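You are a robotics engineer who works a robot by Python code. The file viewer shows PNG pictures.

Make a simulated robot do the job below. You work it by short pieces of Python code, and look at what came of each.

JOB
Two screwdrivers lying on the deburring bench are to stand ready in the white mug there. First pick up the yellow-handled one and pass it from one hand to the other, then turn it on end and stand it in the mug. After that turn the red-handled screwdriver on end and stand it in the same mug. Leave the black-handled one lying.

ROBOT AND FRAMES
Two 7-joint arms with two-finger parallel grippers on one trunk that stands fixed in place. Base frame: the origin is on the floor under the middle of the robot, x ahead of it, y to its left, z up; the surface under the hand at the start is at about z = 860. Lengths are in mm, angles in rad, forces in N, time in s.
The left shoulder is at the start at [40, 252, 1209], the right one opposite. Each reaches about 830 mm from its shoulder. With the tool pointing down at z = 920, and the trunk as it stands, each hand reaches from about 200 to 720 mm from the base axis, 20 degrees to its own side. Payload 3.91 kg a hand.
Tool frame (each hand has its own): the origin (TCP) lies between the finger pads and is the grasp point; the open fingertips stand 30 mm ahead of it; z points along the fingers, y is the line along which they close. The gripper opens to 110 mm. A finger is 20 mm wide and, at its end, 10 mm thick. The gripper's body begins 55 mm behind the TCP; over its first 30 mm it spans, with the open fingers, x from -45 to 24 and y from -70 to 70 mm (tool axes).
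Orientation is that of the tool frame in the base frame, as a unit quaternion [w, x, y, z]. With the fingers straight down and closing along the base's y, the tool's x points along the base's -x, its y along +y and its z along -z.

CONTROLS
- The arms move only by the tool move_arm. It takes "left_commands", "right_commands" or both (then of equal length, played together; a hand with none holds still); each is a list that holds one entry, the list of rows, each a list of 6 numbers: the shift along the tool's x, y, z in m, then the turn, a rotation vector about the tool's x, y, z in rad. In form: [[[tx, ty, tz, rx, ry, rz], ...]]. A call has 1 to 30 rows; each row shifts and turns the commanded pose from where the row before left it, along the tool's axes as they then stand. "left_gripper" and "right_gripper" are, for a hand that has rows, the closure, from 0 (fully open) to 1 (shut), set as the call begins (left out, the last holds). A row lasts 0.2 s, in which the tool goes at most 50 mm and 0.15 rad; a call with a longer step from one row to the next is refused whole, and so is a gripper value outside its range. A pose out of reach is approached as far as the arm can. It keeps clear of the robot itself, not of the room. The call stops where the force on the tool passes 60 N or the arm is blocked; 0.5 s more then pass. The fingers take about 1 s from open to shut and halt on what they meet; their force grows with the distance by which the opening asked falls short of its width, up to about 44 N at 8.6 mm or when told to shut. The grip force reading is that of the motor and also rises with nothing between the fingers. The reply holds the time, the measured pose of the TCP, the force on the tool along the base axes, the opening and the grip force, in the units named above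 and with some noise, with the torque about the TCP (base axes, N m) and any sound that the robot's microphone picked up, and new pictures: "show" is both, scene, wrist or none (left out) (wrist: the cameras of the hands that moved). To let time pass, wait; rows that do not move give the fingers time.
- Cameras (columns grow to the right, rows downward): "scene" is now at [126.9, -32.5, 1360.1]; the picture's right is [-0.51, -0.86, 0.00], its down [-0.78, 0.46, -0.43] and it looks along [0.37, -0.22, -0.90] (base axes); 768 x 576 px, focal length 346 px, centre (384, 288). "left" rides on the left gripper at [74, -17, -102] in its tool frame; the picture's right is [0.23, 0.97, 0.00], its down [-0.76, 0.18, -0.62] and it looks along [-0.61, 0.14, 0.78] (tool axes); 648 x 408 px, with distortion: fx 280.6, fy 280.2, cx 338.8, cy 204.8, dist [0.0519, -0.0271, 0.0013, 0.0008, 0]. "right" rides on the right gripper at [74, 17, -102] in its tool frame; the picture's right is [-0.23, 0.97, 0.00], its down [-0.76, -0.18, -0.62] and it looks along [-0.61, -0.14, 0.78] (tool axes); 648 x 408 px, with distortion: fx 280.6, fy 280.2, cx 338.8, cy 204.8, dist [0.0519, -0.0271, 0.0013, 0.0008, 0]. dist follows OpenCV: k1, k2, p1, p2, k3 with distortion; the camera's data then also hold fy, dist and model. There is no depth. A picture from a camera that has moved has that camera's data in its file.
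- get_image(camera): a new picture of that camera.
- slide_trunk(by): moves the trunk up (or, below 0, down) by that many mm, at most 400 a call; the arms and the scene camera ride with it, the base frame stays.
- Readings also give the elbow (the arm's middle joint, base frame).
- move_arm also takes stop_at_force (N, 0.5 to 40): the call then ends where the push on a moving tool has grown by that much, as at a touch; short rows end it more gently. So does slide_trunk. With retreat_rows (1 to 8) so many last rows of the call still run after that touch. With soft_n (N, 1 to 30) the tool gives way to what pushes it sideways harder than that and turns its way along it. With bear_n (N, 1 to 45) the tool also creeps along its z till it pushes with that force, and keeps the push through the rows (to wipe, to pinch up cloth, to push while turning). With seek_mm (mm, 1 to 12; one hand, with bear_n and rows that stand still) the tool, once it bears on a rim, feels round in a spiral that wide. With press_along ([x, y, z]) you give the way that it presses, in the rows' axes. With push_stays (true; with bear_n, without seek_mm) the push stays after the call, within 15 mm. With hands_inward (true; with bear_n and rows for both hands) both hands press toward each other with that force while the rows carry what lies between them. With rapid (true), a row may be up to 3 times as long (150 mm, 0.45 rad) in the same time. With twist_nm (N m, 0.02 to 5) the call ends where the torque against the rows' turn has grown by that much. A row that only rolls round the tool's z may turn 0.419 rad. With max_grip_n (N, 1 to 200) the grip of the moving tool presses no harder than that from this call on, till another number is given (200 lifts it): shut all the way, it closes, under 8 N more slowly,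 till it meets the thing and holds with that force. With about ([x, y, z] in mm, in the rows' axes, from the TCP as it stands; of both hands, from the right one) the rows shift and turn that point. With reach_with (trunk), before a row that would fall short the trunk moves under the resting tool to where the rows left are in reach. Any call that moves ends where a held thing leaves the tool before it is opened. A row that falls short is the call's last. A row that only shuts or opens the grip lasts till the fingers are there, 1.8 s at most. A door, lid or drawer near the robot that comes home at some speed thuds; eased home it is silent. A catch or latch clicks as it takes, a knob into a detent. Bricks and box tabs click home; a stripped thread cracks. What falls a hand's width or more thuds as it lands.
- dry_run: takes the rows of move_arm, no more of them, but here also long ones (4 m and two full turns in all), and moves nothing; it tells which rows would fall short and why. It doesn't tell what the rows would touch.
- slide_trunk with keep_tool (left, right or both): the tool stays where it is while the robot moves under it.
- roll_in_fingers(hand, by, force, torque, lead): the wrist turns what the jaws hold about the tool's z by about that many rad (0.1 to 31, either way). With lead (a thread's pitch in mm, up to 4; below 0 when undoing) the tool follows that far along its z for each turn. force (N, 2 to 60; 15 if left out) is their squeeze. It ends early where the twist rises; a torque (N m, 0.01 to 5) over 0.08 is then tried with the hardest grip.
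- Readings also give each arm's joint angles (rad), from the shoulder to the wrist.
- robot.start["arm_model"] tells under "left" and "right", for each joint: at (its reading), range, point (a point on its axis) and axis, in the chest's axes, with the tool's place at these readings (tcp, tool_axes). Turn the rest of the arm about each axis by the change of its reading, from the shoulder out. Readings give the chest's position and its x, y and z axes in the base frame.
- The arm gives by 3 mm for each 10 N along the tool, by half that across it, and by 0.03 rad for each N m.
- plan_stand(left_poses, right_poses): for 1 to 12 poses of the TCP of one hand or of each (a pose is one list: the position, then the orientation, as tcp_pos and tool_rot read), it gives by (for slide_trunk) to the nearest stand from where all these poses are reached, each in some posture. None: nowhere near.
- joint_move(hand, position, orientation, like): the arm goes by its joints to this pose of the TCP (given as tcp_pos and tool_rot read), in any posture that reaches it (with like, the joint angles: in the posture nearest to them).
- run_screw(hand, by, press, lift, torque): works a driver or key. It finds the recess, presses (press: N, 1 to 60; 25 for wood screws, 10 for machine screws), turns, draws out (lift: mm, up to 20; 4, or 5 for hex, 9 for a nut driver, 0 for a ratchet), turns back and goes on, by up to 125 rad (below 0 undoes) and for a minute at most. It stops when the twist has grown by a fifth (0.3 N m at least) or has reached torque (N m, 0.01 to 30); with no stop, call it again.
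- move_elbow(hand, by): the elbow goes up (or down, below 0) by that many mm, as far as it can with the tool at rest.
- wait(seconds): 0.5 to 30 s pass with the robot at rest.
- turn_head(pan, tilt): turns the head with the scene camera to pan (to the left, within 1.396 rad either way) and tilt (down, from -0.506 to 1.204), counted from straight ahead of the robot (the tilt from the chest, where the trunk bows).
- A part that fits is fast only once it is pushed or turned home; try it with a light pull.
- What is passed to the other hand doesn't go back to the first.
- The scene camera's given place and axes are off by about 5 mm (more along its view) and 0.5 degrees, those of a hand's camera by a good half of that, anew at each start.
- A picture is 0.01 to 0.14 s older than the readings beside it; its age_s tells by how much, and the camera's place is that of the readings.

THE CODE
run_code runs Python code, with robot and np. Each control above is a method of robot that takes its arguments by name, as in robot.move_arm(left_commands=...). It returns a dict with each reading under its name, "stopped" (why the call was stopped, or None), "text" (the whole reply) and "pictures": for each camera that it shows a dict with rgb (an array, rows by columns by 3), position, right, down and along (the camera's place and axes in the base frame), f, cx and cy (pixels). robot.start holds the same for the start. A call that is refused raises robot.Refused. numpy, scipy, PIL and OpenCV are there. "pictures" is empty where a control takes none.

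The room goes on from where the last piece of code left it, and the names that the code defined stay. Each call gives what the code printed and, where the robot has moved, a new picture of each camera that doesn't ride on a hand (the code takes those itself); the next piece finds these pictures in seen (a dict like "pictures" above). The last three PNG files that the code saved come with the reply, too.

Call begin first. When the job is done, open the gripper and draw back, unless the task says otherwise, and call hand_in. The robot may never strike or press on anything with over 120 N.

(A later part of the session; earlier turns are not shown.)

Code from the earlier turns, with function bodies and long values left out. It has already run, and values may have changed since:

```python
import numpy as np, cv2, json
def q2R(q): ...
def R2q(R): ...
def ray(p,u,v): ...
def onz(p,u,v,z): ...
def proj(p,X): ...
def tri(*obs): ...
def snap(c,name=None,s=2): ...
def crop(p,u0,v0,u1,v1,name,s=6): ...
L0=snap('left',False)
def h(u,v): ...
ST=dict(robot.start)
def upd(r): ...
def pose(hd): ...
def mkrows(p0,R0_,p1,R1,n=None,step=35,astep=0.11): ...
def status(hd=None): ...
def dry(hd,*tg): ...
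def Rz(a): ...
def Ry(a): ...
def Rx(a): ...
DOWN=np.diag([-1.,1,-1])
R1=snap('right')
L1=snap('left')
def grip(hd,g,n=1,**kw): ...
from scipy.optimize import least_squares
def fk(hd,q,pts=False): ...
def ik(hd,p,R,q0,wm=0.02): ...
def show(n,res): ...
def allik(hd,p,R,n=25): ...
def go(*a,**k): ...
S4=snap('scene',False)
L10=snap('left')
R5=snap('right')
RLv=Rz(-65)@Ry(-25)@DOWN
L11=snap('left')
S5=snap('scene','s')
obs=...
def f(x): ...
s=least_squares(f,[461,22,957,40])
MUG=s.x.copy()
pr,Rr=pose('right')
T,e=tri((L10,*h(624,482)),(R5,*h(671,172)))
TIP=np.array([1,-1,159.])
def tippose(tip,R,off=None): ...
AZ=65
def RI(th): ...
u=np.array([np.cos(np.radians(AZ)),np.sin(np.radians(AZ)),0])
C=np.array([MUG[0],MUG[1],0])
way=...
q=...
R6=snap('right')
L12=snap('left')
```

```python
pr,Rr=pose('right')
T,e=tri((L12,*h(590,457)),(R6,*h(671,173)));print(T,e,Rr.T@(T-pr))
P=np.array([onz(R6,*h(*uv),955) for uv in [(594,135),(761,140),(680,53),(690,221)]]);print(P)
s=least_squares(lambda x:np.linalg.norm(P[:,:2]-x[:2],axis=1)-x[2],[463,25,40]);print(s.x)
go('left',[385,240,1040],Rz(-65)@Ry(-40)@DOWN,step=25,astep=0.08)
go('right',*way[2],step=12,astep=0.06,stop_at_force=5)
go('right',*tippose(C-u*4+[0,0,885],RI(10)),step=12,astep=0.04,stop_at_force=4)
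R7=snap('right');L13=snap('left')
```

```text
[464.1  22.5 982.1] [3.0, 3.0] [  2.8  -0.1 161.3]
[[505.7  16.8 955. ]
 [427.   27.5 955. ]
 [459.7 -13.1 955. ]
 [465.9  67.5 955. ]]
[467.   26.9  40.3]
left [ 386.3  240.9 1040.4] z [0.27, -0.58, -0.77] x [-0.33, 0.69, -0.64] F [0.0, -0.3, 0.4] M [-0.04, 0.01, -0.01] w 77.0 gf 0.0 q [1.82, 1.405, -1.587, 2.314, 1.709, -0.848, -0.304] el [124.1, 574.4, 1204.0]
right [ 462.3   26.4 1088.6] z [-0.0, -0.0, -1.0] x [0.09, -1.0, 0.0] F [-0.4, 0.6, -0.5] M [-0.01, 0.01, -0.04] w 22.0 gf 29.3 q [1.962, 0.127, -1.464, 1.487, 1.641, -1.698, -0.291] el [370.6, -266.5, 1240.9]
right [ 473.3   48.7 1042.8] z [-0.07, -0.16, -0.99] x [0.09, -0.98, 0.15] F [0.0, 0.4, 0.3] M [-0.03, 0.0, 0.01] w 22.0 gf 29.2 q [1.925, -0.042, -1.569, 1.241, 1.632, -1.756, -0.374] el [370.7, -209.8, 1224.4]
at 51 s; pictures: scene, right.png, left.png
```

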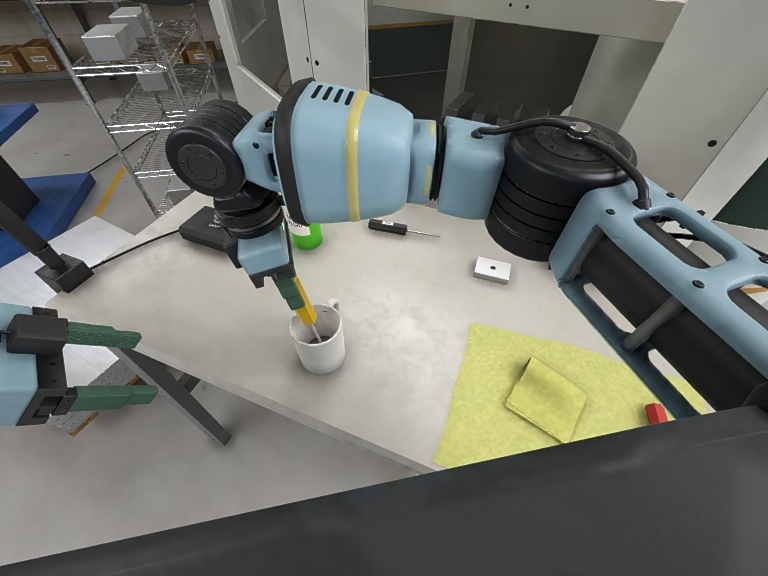

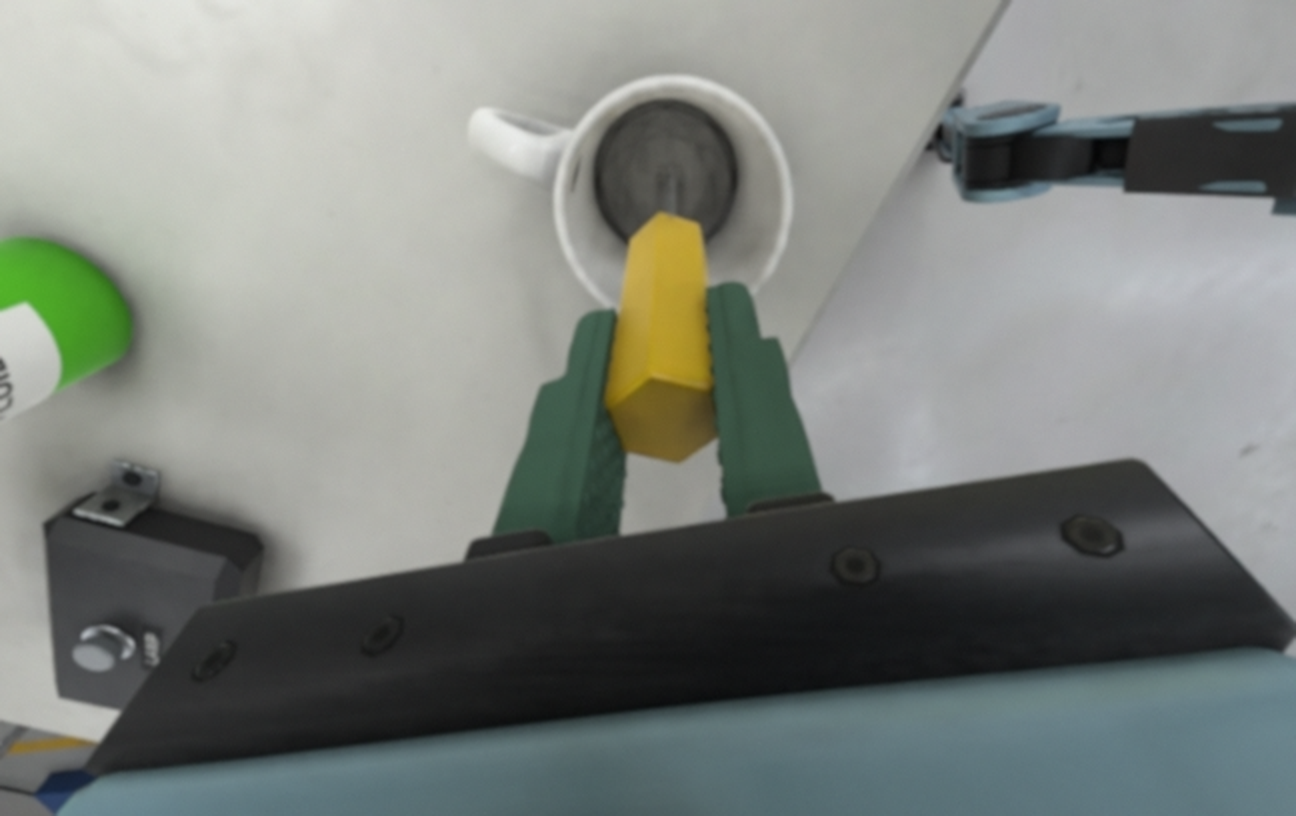

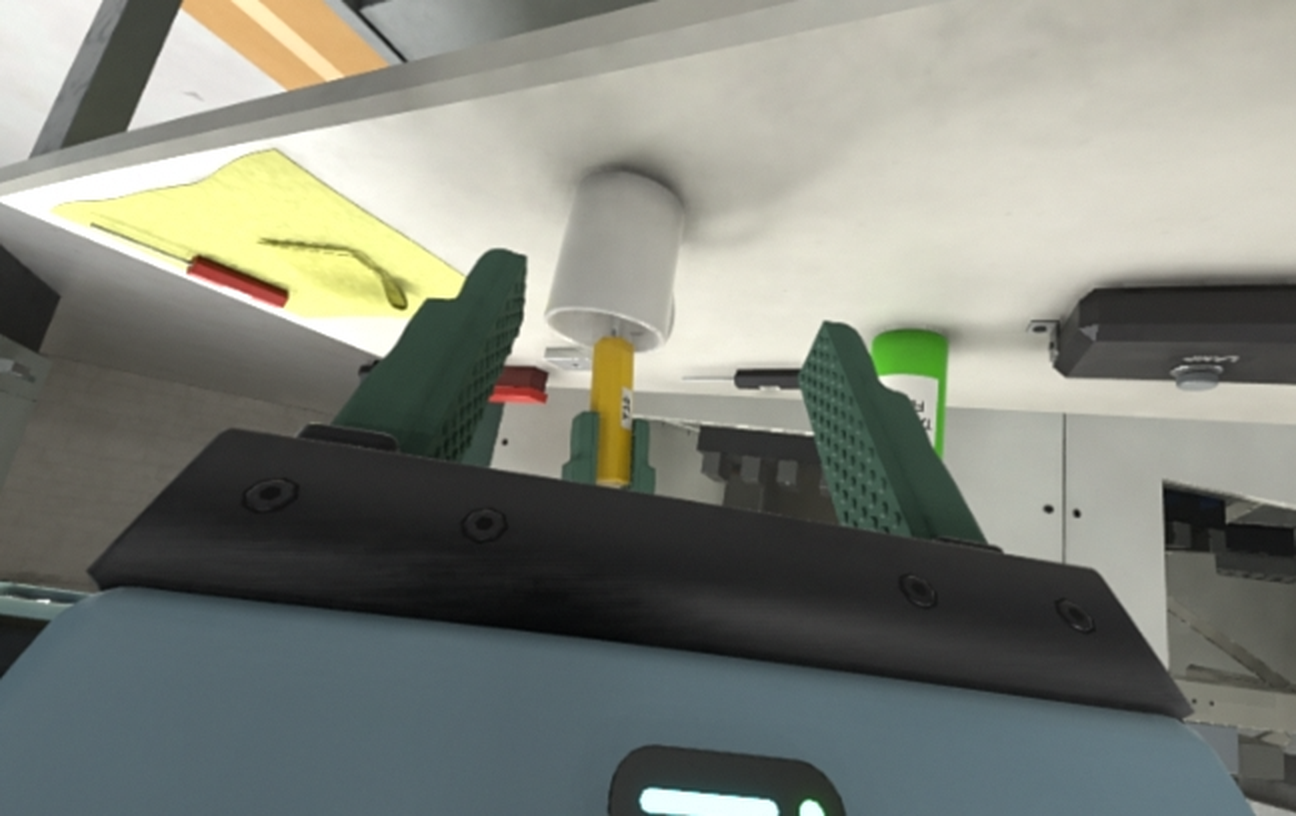

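```python
obs=[(R6,[(594,135),(761,140),(680,53),(690,221)]),(R7,[(554,205),(794,205),(672,74),(600,303),(757,291)])]
s=least_squares(f,[461,22,957,40]);print(s.x,np.array(f(s.x)));M2=s.x
obs=[(R7,[(554,205),(794,205),(672,74),(600,303),(757,291)]),(L13,[(545,316),(667,339),(600,306),(630,352)])]
s=least_squares(f,[461,22,957,40]);print(s.x,np.array(f(s.x)))
P=np.array([onz(R7,*h(*uv),866) for uv in [(594,175),(738,172),(666,99),(625,238),(712,234)]])
s=least_squares(lambda x:np.linalg.norm(P[:,:2]-x[:2],axis=1)-x[2],[463,25,40]);print('floor',s.x)
pr,Rr=pose('right');print('tip',pr+Rr@TIP, onz(R7,*h(671,173),(pr+Rr@TIP)[2]))
```

```text
[467.8  26.6 955.   40.5] [-1.4  0.3 -0.   0.4  0.5 -0.2  0.5  0.6 -0.7]
[465.7  25.1 951.7  40.8] [ 2.5 -1.7 -1.4  3.9  0.   2.7 -4.9 -0.1 -1. ]
floor [468.4  26.1  34. ]
tip [463.2  22.9 886.2] [466.2  20.8 886.2]
at 51 s; pictures: none, as the robot has not moved
```

```python
C=np.array([465,28,0.])
go('right',*tippose(C-u*4+[0,0,878],RI(15.5)),step=6,astep=0.03,stop_at_force=3)
r=go('right',*tippose(C-u*4+[0,0,860],RI(15.5)),step=1.5,astep=0.03,stop_at_force=2.5)
r=upd(robot.wait(seconds=0.6));status('right')
pr,Rr=pose('right');print('tip',pr+Rr@TIP)
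R8=snap('right');L14=snap('left')
```

```text
right [ 479.    63.3 1030.7] z [-0.11, -0.25, -0.96] x [0.1, -0.97, 0.24] F [0.2, 0.1, 0.1] M [0.0, -0.03, 0.0] w 22.0 gf 28.9 q [1.913, -0.171, -1.607, 1.035, 1.634, -1.824, -0.45] el [363.0, -167.1, 1217.6]
STOPPED stopped in row 7 (right hand): the force on the tool changed by as much as was asked; the commanded pose now lies on the row's line, as far along as the tool got
right [ 478.9   63.7 1021.9] z [-0.12, -0.25, -0.96] x [0.1, -0.97, 0.23] F [-0.2, 0.2, -0.1] M [-0.03, 0.04, -0.01] w 22.0 gf 29.4 q [1.897, -0.173, -1.611, 1.025, 1.627, -1.817, -0.457] el [364.3, -166.3, 1211.6]
  ERR 8.9 0.009 llow a turn about the tool's z of: [3.491, -2.443]
trunk travel left (down, up): [-466.0, 49.0]
chest position: [20.8, -0.2, 1216.1]
chest axes: [[0.9511, 0.0, -0.309], [0.0, 1.0, 0.0], [0.309, 0.0, 0.9511]]
head pan, tilt: [-0.201, 0.85]
stopped in row 7 (right hand): the force on the tool changed by as much as was asked; the commanded pose now lies on the row's line, as far along as the tool got
   >> stopped in row 7 (right hand): the force on the tool changed by as much as was asked; the commanded pose now lies on the row's line, as far along as the tool got
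right [ 478.9   63.7 1021.9] z [-0.12, -0.25, -0.96] x [0.1, -0.97, 0.23] F [-0.8, 0.2, 0.6] M [-0.05, -0.01, -0.03] w 22.0 gf 29.7 q [1.897, -0.173, -1.611, 1.025, 1.627, -1.817, -0.457] el [364.3, -166.3, 1211.6]
tip [460.7  23.6 869.1]
at 55 s; pictures: scene, right.png, left.png
```

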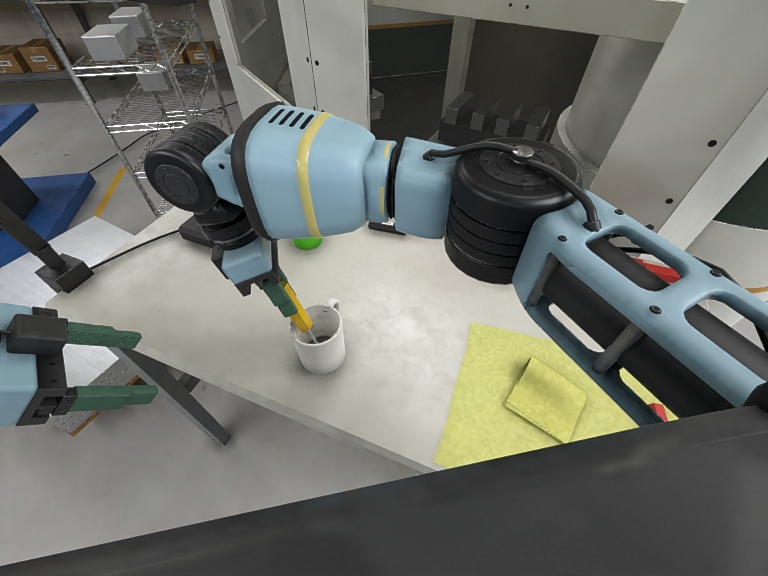

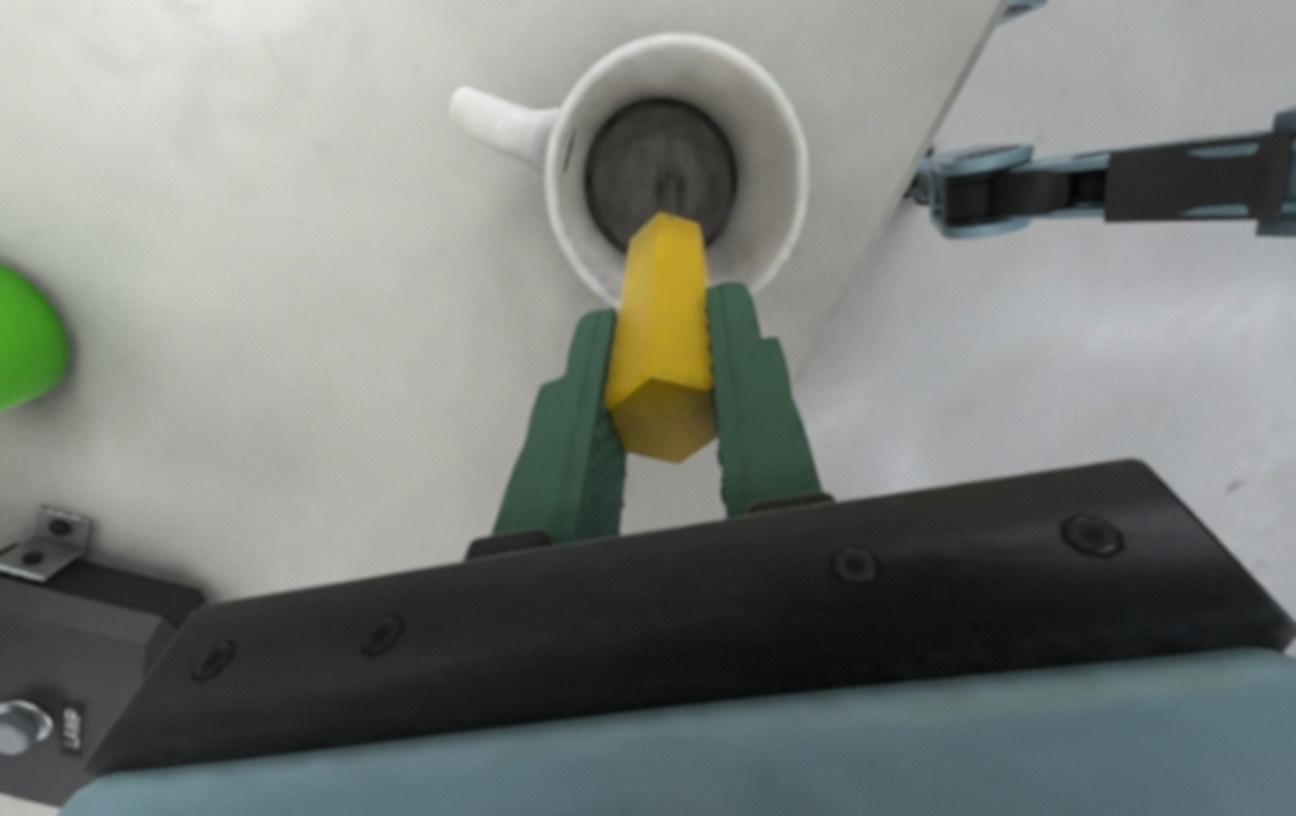

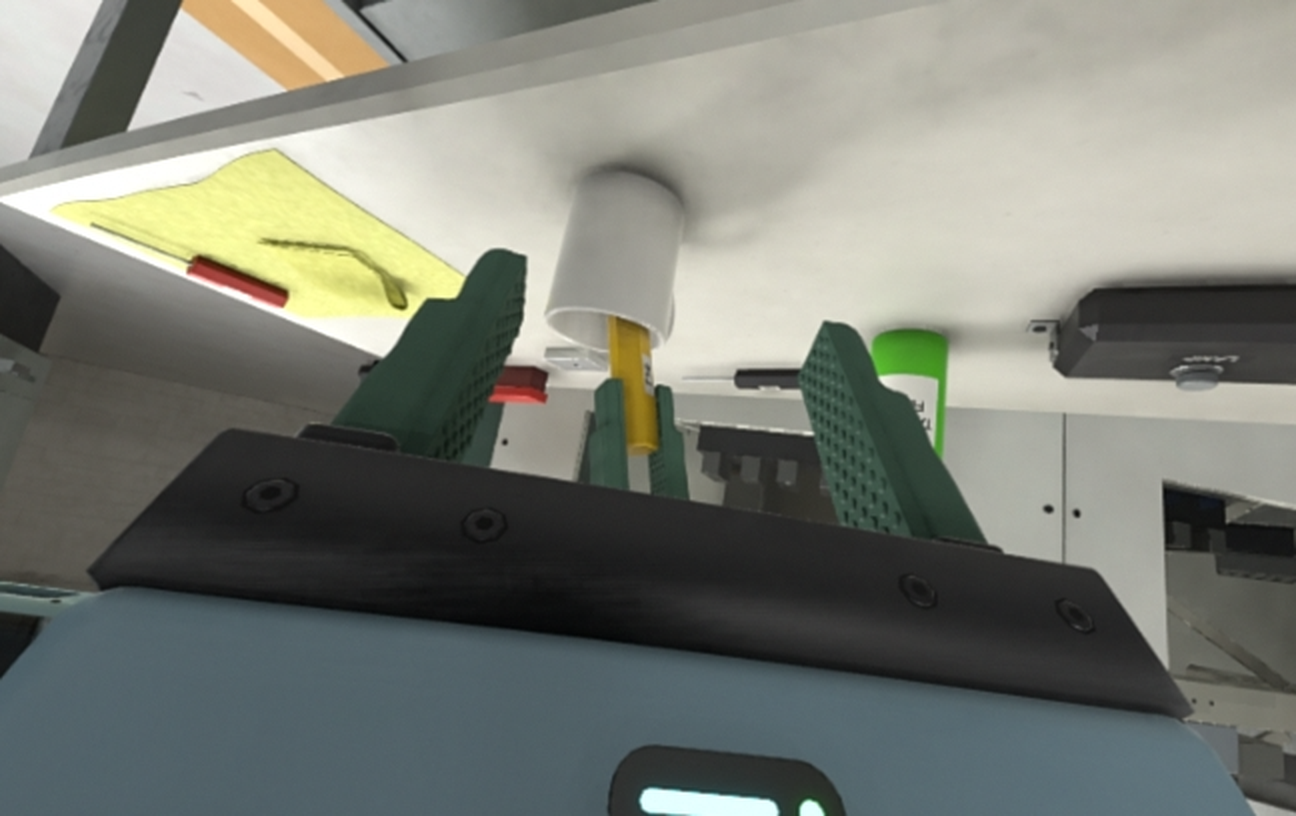

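```python
pr,Rr=pose('right')
go('right',pr+u*3.5+[0,0,0.3],Rr,step=1.0,stop_at_force=2.5)
r=upd(robot.wait(seconds=0.8));status('right')
R9=snap('right','a')
grip('right',0.76,n=3)
R10=snap('right','b')
grip('right',0.6,n=3)
r=upd(robot.wait(seconds=1.0));print(r['text'][-200:])
R11=snap('right');L15=snap('left')
```

```text
right [ 481.    66.1 1021.4] z [-0.12, -0.25, -0.96] x [0.1, -0.97, 0.24] F [-0.7, -1.4, 0.7] M [-0.08, 0.01, 0.01] w 22.0 gf 29.1 q [1.895, -0.187, -1.611, 1.0, 1.625, -1.819, -0.469] el [359.1, -162.8, 1211.7]
right [ 481.    66.2 1021.3] z [-0.12, -0.25, -0.96] x [0.1, -0.97, 0.24] F [-0.7, -1.3, -0.1] M [-0.06, 0.0, 0.04] w 22.0 gf 29.1 q [1.895, -0.188, -1.613, 0.998, 1.625, -1.819, -0.469] el [361.4, -158.9, 1211.4]
right [ 481.    66.3 1021.4] z [-0.12, -0.25, -0.96] x [0.1, -0.97, 0.24] F [-0.9, 0.3, 0.4] M [0.01, -0.02, -0.03] w 26.8 gf 0.0 q [1.895, -0.187, -1.613, 1.0, 1.625, -1.819, -0.469] el [361.9, -160.8, 1213.1]
right [ 481.    66.3 1021.4] z [-0.12, -0.25, -0.96] x [0.1, -0.97, 0.24] F [0.3, -0.1, 0.2] M [-0.01, -0.04, 0.0] w 43.8 gf 0.1 q [1.895, -0.187, -1.613, 1.0, 1.625, -1.819, -0.469] el [361.9, -160.8, 1213.1]
8, 1213.1]
trunk travel left (down, up): [-466.0, 49.0]
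chest position: [20.8, -0.2, 1216.1]
chest axes: [[0.9511, 0.0, -0.3089], [0.0, 1.0, 0.0], [0.3089, 0.0, 0.9511]]
head pan, tilt: [-0.201, 0.85]
at 60 s; pictures: scene, b.png, right.png, left.png
```

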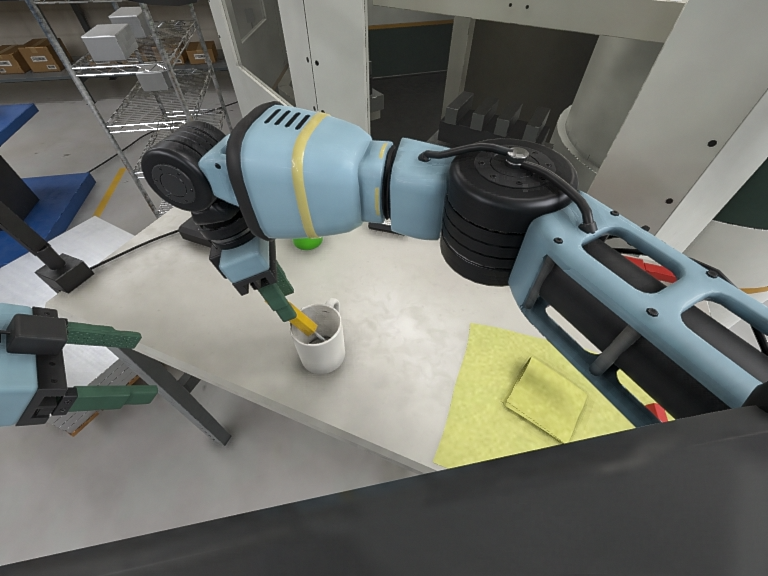

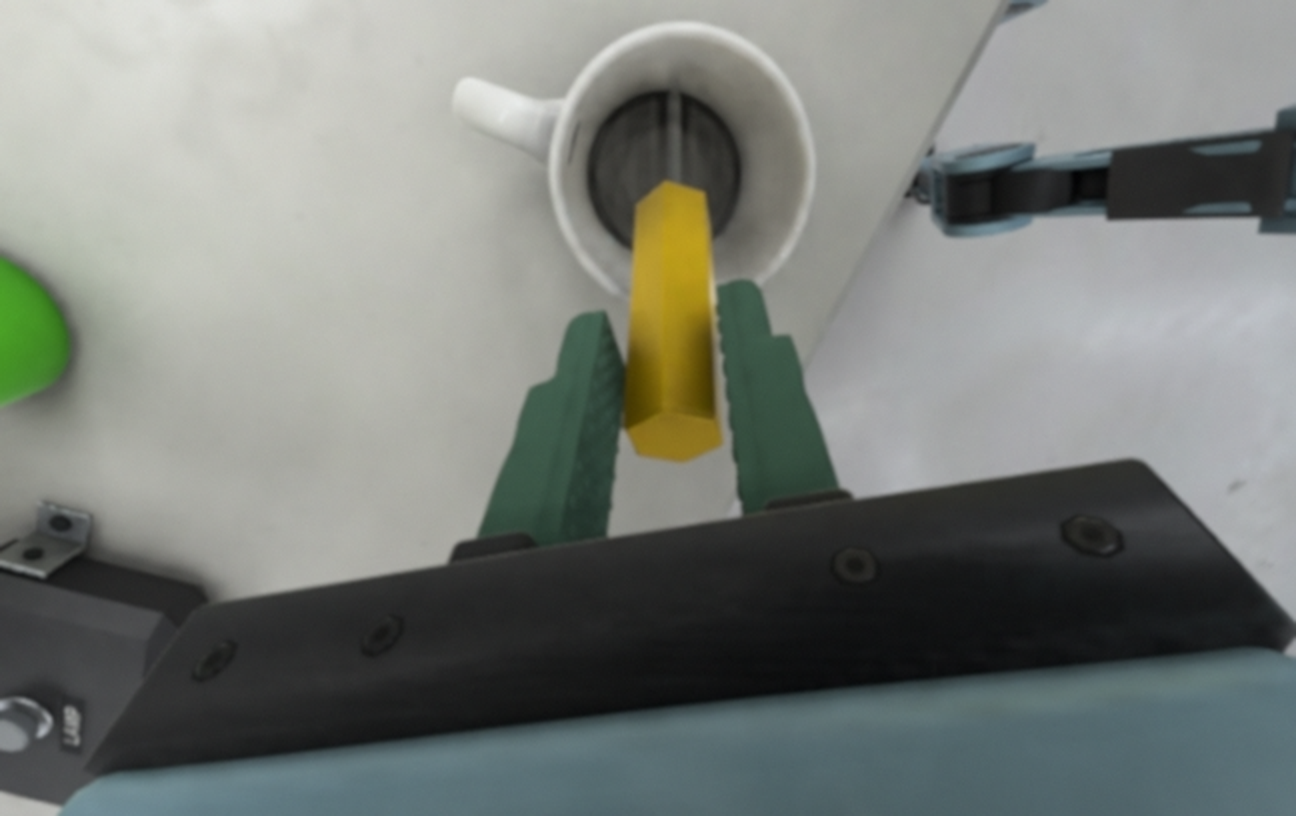

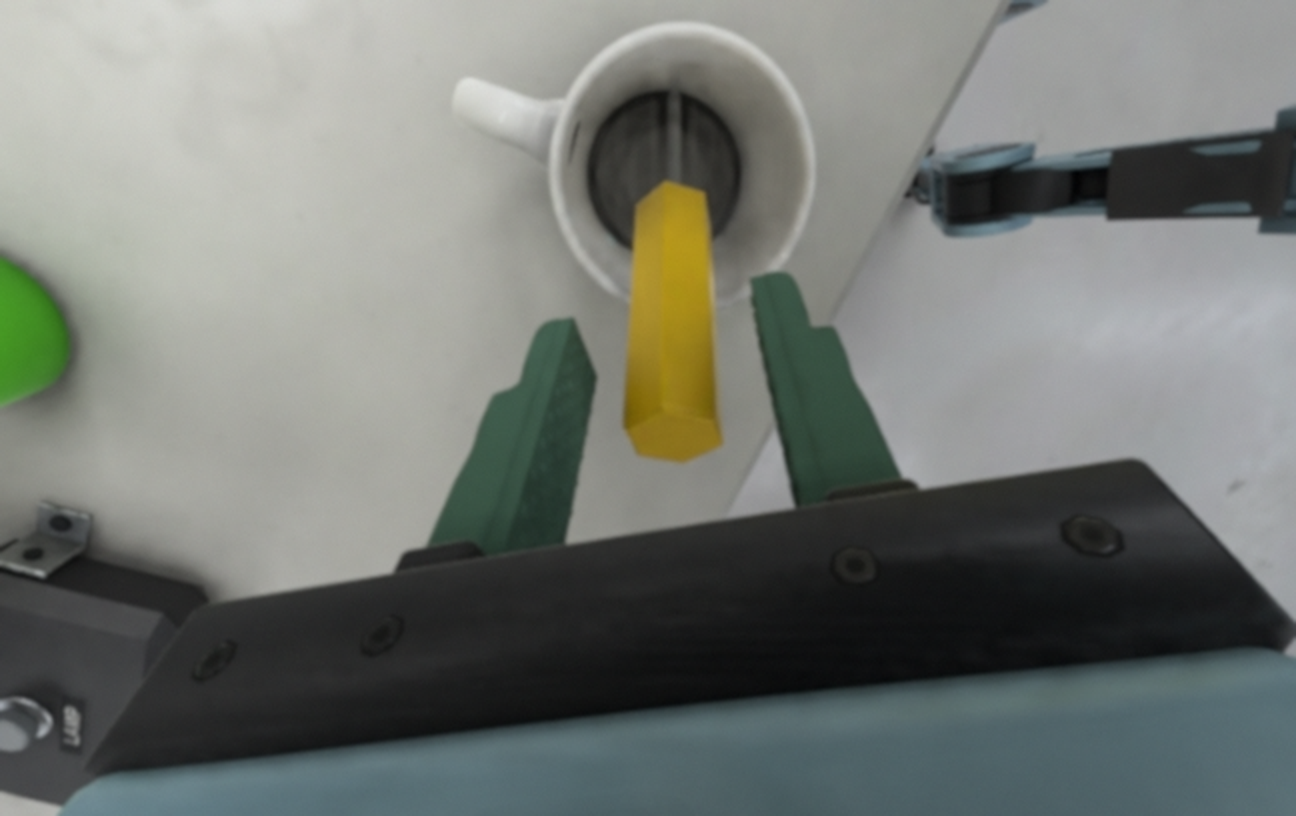

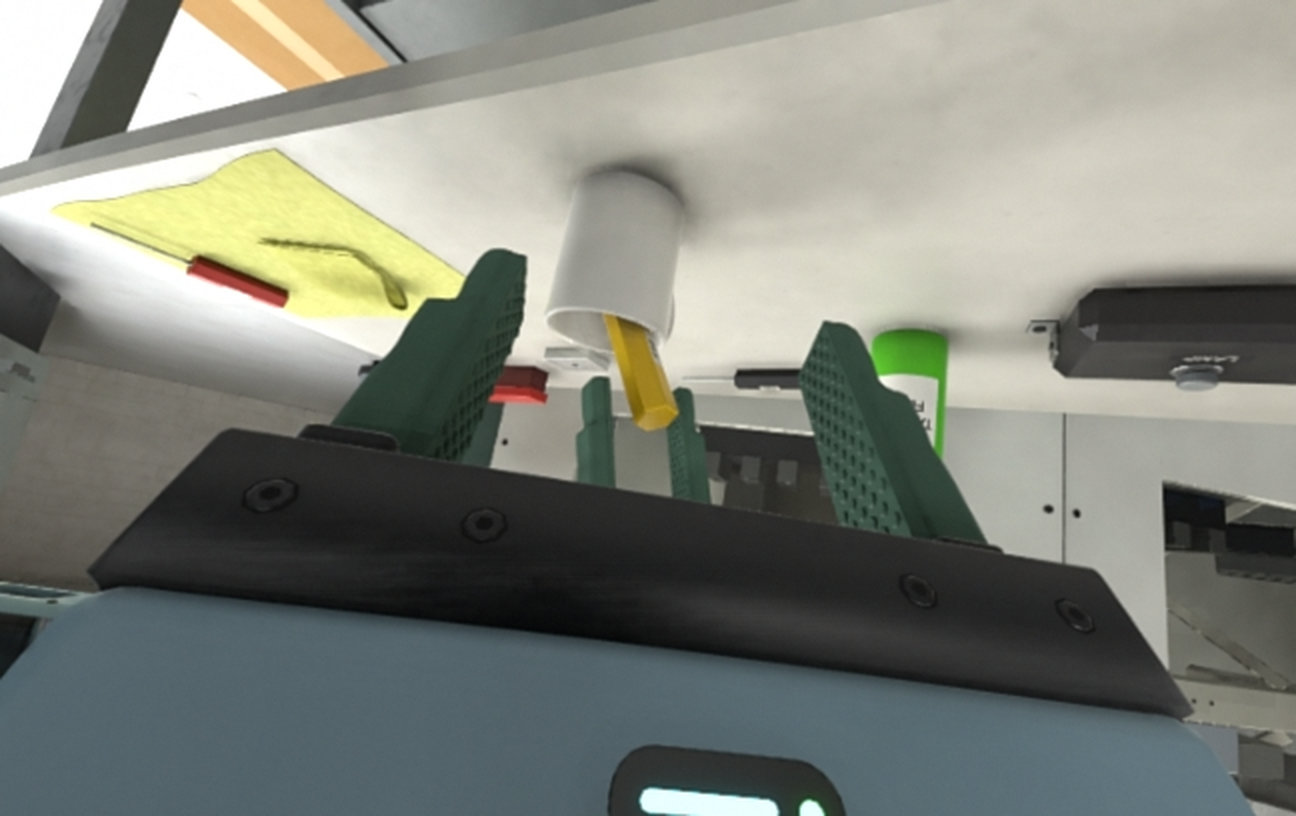

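```python
pr,Rr=pose('right')
go('right',pr+[0,0,40]+Rr[:,0]*8,Rr,step=10,stop_at_force=4)
go('right',[440,-20,1090],Rz(AZ)@Ry(-5)@DOWN@Rz(-30),step=25,astep=0.08)
R12=snap('right');L16=snap('left');S6=snap('scene',False)
crop(S6,260,260,380,390,'s',8)
```

```text
right [ 481.5   57.1 1062.3] z [-0.12, -0.25, -0.96] x [0.1, -0.97, 0.24] F [-0.4, -0.6, -0.6] M [0.03, -0.03, -0.03] w 43.8 gf 0.0 q [1.998, -0.159, -1.618, 1.031, 1.717, -1.85, -0.468] el [360.9, -168.3, 1243.5]
right [ 438.5  -18.6 1092. ] z [0.05, 0.08, -1.0] x [0.09, -0.99, -0.08] F [0.9, -0.3, 0.1] M [-0.01, 0.02, 0.0] w 43.8 gf 0.1 q [1.983, 0.333, -1.485, 1.765, 1.655, -1.583, -0.22] el [360.1, -330.7, 1244.7]
at 63 s; pictures: scene, right.png, left.png, s.png
```

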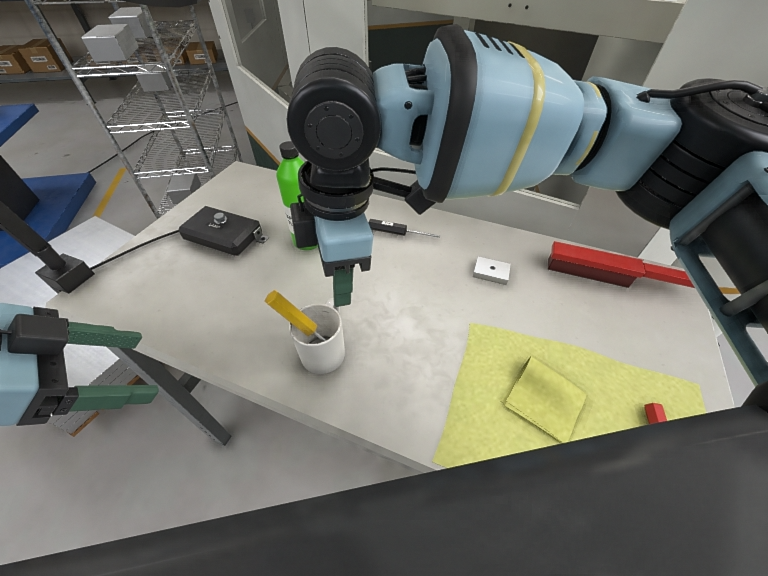

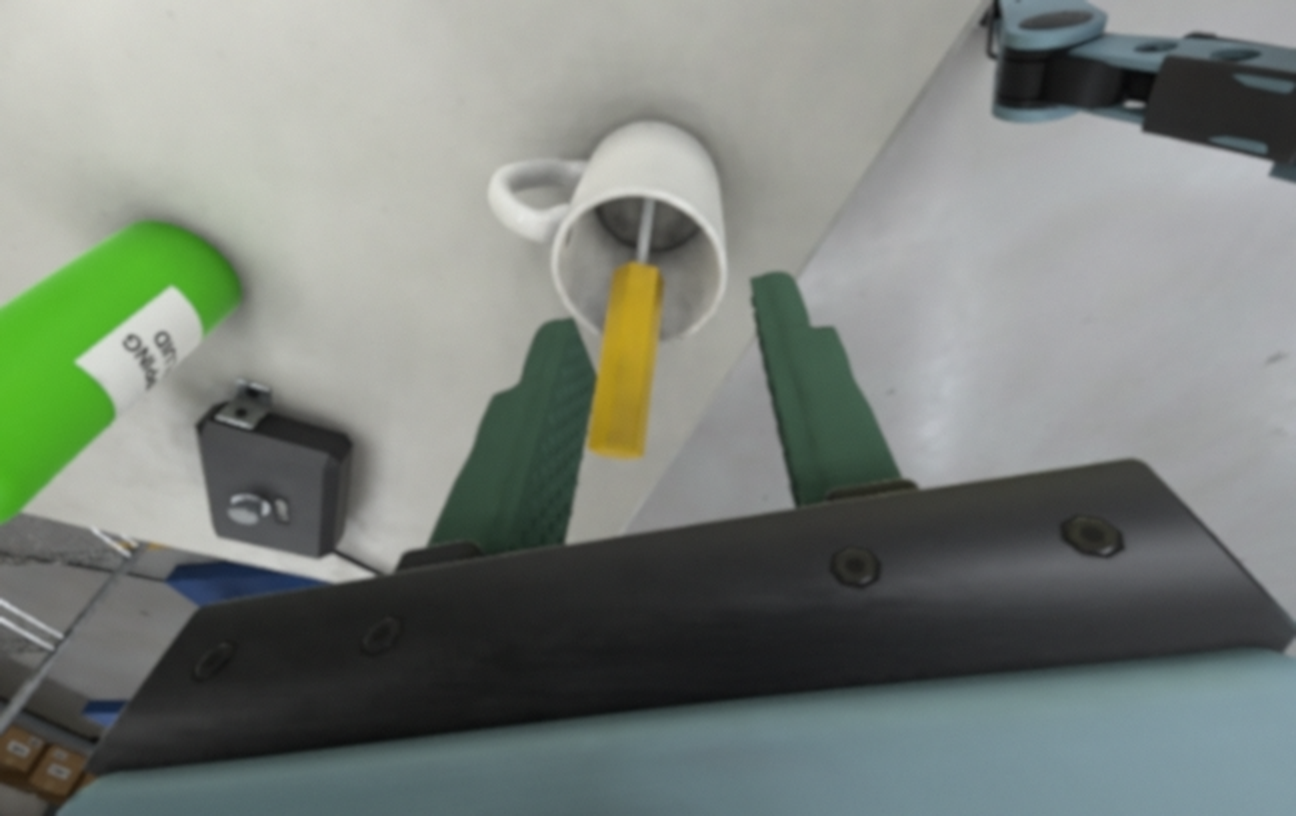

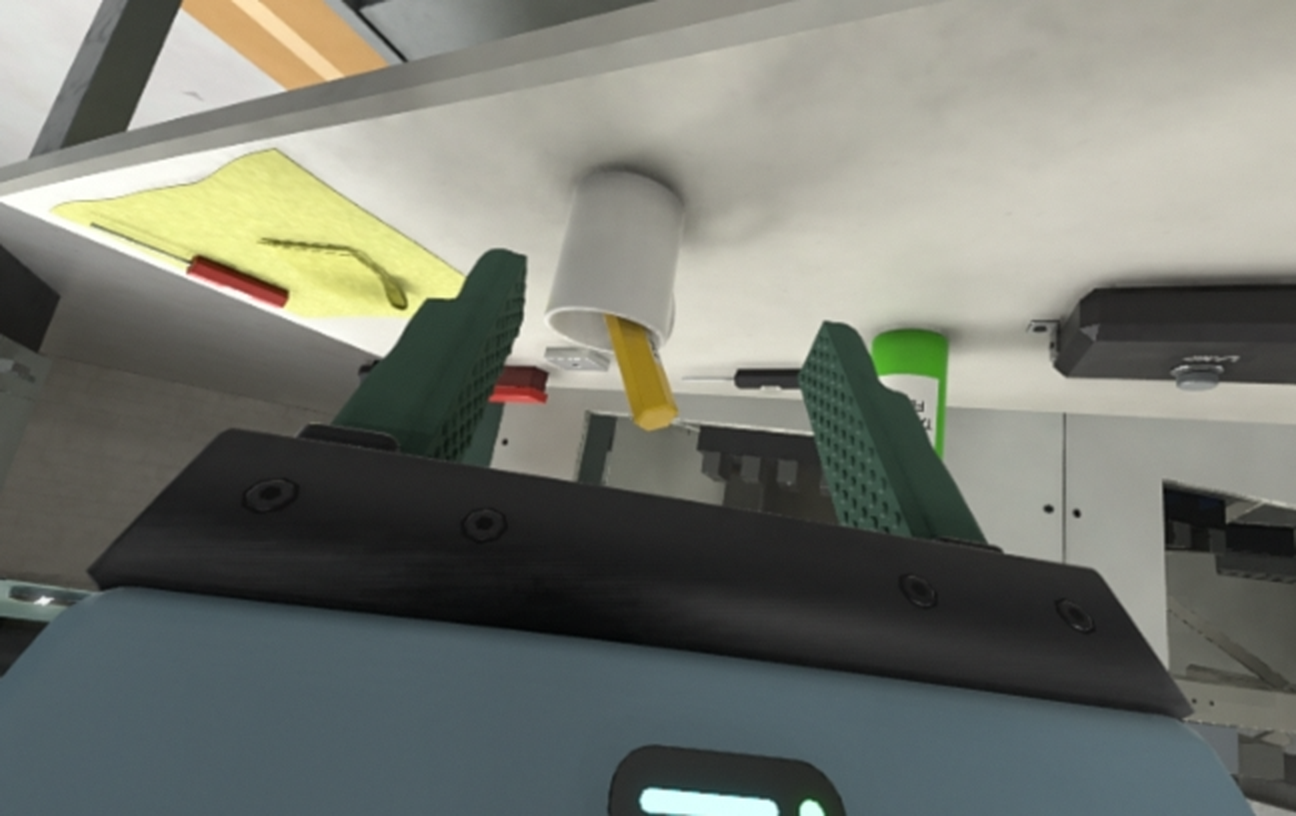

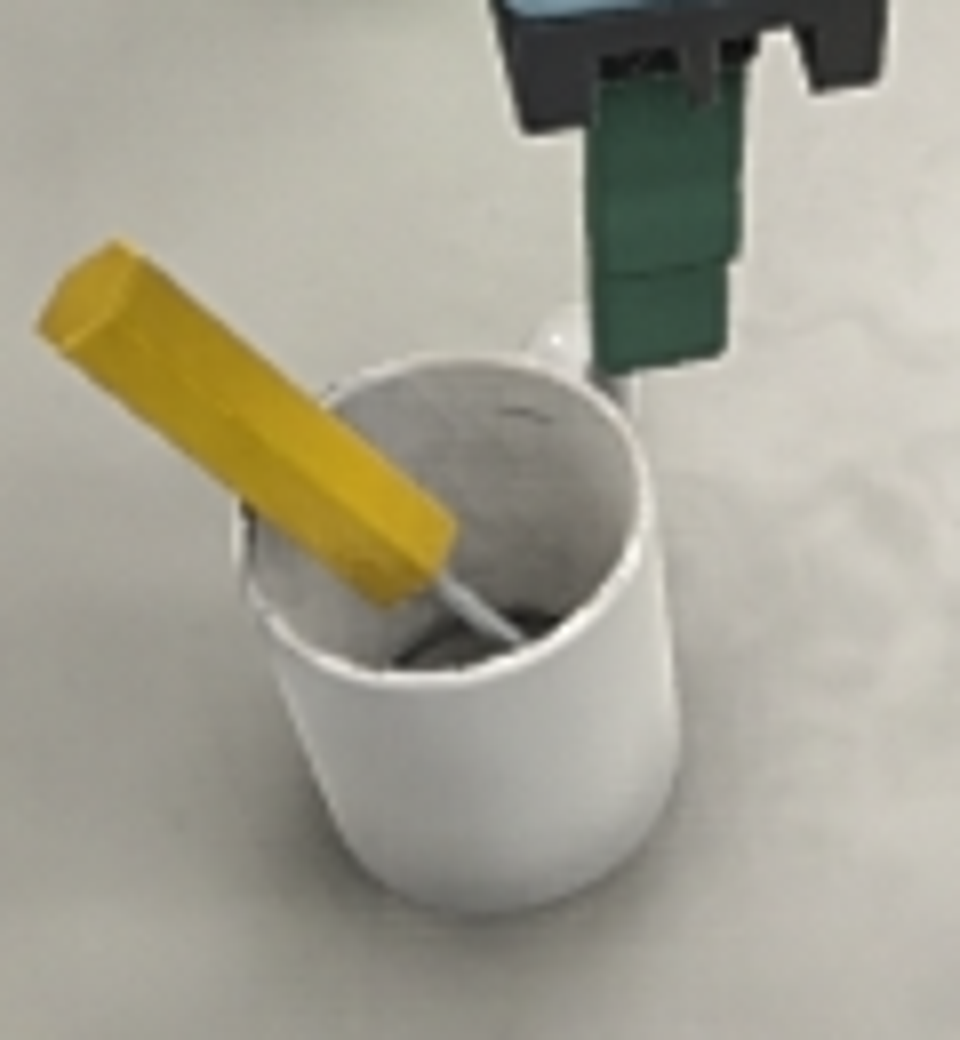

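```python
yb,e=tri((R11,*h(674,437)),(L16,*h(657,417)),(R12,*h(616,452)));print('butt',yb,e)
yt=onz(R11,*h(674,92),868);print('tip',yt,np.linalg.norm(yb-yt),np.degrees(np.arccos((yb-yt)[2]/np.linalg.norm(yb-yt))),np.degrees(np.arctan2((yb-yt)[1],(yb-yt)[0])))
rt=np.array([116,-404,872.]);rb=np.array([272,-472,872.])
ra=np.degrees(np.arctan2(*(rb-rt)[[1,0]]));print(ra,np.linalg.norm(rb-rt))
d=(rb-rt)/np.linalg.norm(rb-rt)
for tl in (0,20,35,45):
    R=Rz(ra)@Ry(tl)@DOWN;p=rb-d*28-R[:,2]*18
    show(('pick',tl,p),ik('right',p,R,np.array([0.98,1.5,-1.12,1.86,1.79,-1.61,0.71]),wm=0.005))
    show(('pick+100',tl),ik('right',p+[0,0,100],R,np.array([0.98,1.5,-1.12,1.86,1.79,-1.61,0.71]),wm=0.005))
    show(('place',tl),ik('right',np.array([440,-10,1010.]),Rz(60)@Ry(tl-90-15)@DOWN,np.array([1.4,0.7,-1.2,1.9,1.3,-0.6,0.2]),wm=0.005))
```

```text
butt [ 481.9   80.3 1013.6] [1.8, 5.4, 3.7]
tip [458.3  -6.  868. ] 170.89342021694696 31.559013238957306 74.6693154351661
-23.55226367289465 170.1763790894612
('pick', 0, array([ 246.3, -460.8,  890. ])) [0.9, 1.79, -1.21, 2.29, 1.29, -1.0, 1.03] err 0.0 marg 0.23 el [  23.1 -584.  1253.9]
('pick+100', 0) [1.09, 1.95, -1.07, 2.38, 1.58, -1.2, 0.91] err 0.0 marg 0.13 el [ -19.5 -572.  1290.6]
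('place', 0) [0.82, 0.65, -1.1, 1.97, 0.93, 0.23, -0.2] err 0.0 marg 0.55 el [ 188.5 -432.8  970.6]
('pick', 20, array([ 252. , -463.3,  888.9])) [0.88, 1.63, -1.08, 2.04, 1.65, -1.34, 0.79] err 0.0 marg 0.48 el [  56.3 -586.9 1210.8]
('pick+100', 20) [0.84, 1.78, -0.8, 2.13, 1.85, -1.5, 0.79] err 0.0 marg 0.38 el [  33.4 -583.  1262.6]
('place', 20) [0.78, 0.63, -0.91, 2.12, 0.69, -0.35, 0.1] err 0.0 marg 0.39 el [ 184.7 -430.5  966.7]
('pick', 35, array([ 255.8, -464.9,  886.7])) [1.03, 1.48, -1.18, 1.83, 1.79, -1.6, 0.7] err 0.0 marg 0.4 el [  86.4 -582.  1173.9]
('pick+100', 35) [1.01, 1.59, -0.91, 1.94, 1.93, -1.8, 0.78] err 0.0 marg 0.2 el [  64.6 -586.4 1208.8]
('place', 35) [1.04, 0.69, -1.07, 2.18, 0.66, -0.63, 0.34] err 0.0 marg 0.33 el [ 232.8 -443.3 1014.4]
('pick', 45, array([ 258. , -465.9,  884.7])) [1.17, 1.39, -1.33, 1.68, 1.88, -1.74, 0.65] err 0.0 marg 0.26 el [ 111.  -575.4 1157.4]
('pick+100', 45) [1.27, 1.5, -1.19, 1.81, 2.0, -1.94, 0.77] err 0.0 marg 0.07 el [  87.5 -583.2 1189.6]
('place', 45) [1.2, 0.68, -1.16, 2.18, 0.76, -0.81, 0.39] err 0.0 marg 0.33 el [ 262.4 -439.8 1044.8]
at 63 s; pictures: none, as the robot has not moved
```

```python
RP=Rz(ra)@Ry(20)@DOWN
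pp=rb-d*25-RP[:,2]*25
w=[([420,-250,1080],Rz(10)@DOWN),(pp+[0,0,110]-d*25,RP)]
r=dry('right',*w,(pp,RP))
if 'every row' in r['text']:
    go('right',*w[0],step=30,grip=0.5)
    go('right',*w[1],step=30)
    R13=snap('right')
```

```text
every row is in reach
right [ 419.6 -250.8 1076.4] z [-0.0, 0.01, -1.0] x [-0.99, -0.17, 0.0] F [0.4, -0.3, 0.2] M [-0.01, -0.02, 0.0] w 54.9 gf 0.1 q [2.018, 0.969, -1.555, 2.047, 1.703, -1.642, 0.915] el [251.9, -510.9, 1240.2]
  ERR 3.7 0.011 _width: 54.9
right_grip_force: 0.1
right_joint angles: [2.018, 0.969, -1.555, 2.047, 1.703, -1.642, 0.915]
right_elbow: [251.9, -510.9, 1240.2]
right joints allow a turn about the tool's z of: [2.094, -3.84]
trunk travel left (down, up): [-466.0, 49.0]
chest position: [20.9, -1.2, 1215.7]
chest axes: [[0.9515, 0.0, -0.3076], [0.0, 1.0, 0.0001], [0.3076, 0.0, 0.9515]]
head pan, tilt: [-0.201, 0.85]
right [ 234.3 -455.5 1006.5] z [-0.32, 0.13, -0.94] x [-0.86, 0.38, 0.34] F [-0.2, -0.6, 0.9] M [0.01, -0.02, 0.04] w 54.9 gf 0.0 q [1.85, 1.773, -1.6, 2.211, 1.796, -1.74, 0.864] el [4.7, -580.8, 1208.4]
at 69 s; pictures: scene, right.png
```

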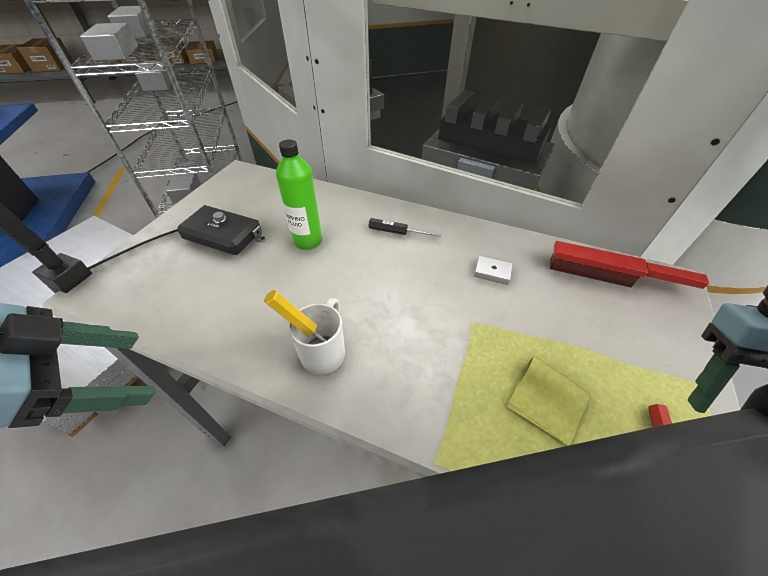

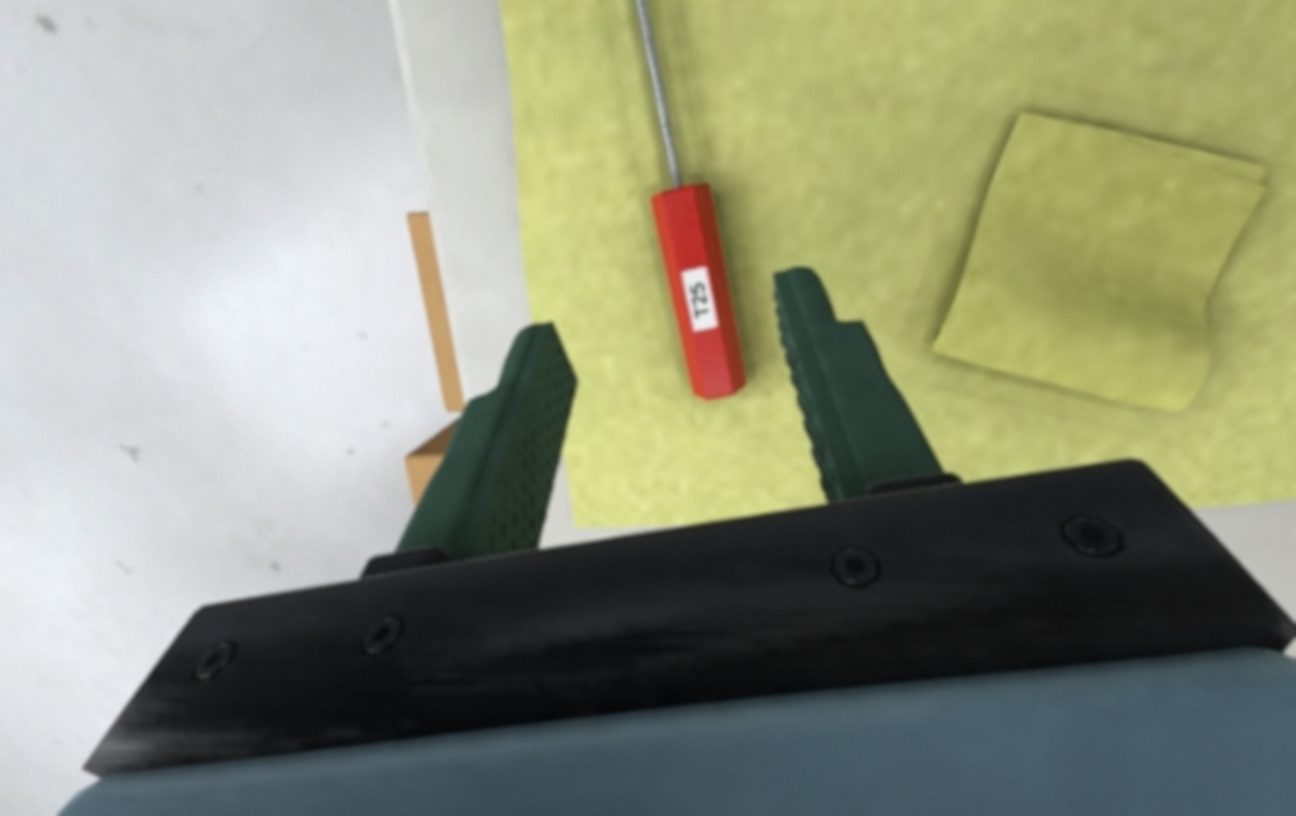

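```python
for uv in [(652,199),(710,185),(692,390),(746,383),(637,0),(677,184)]: print(onz(R13,*h(*uv),873))
go('right',pp+[0,0,40],RP,step=15)
R14=snap('right')
```

```text
[ 185.5 -447.   873. ]
[ 195.6 -423.9  873. ]
[ 264.7 -482.2  873. ]
[ 276.2 -459.3  873. ]
[ 125.6 -409.5  873. ]
[ 187.1 -434.9  873. ]
right [ 258.3 -466.6  938.3] z [-0.31, 0.13, -0.94] x [-0.86, 0.38, 0.34] F [0.2, 0.0, 0.3] M [0.01, -0.01, -0.01] w 54.9 gf 0.1 q [1.726, 1.672, -1.703, 2.082, 1.688, -1.541, 0.801] el [39.9, -582.3, 1203.0]
  ERR 3.3 0.005 dth: 54.9
right_grip_force: 0.1
right_joint angles: [1.726, 1.672, -1.703, 2.082, 1.688, -1.541, 0.801]
right_elbow: [39.9, -582.3, 1203.0]
right joints allow a turn about the tool's z of: [2.094, -3.665]
trunk travel left (down, up): [-466.0, 49.0]
chest position: [23.4, 0.4, 1212.8]
chest axes: [[0.9475, 0.0, -0.3199], [0.0, 1.0, 0.0001], [0.3199, -0.0001, 0.9475]]
head pan, tilt: [-0.201, 0.85]
at 71 s; pictures: scene, right.png
```

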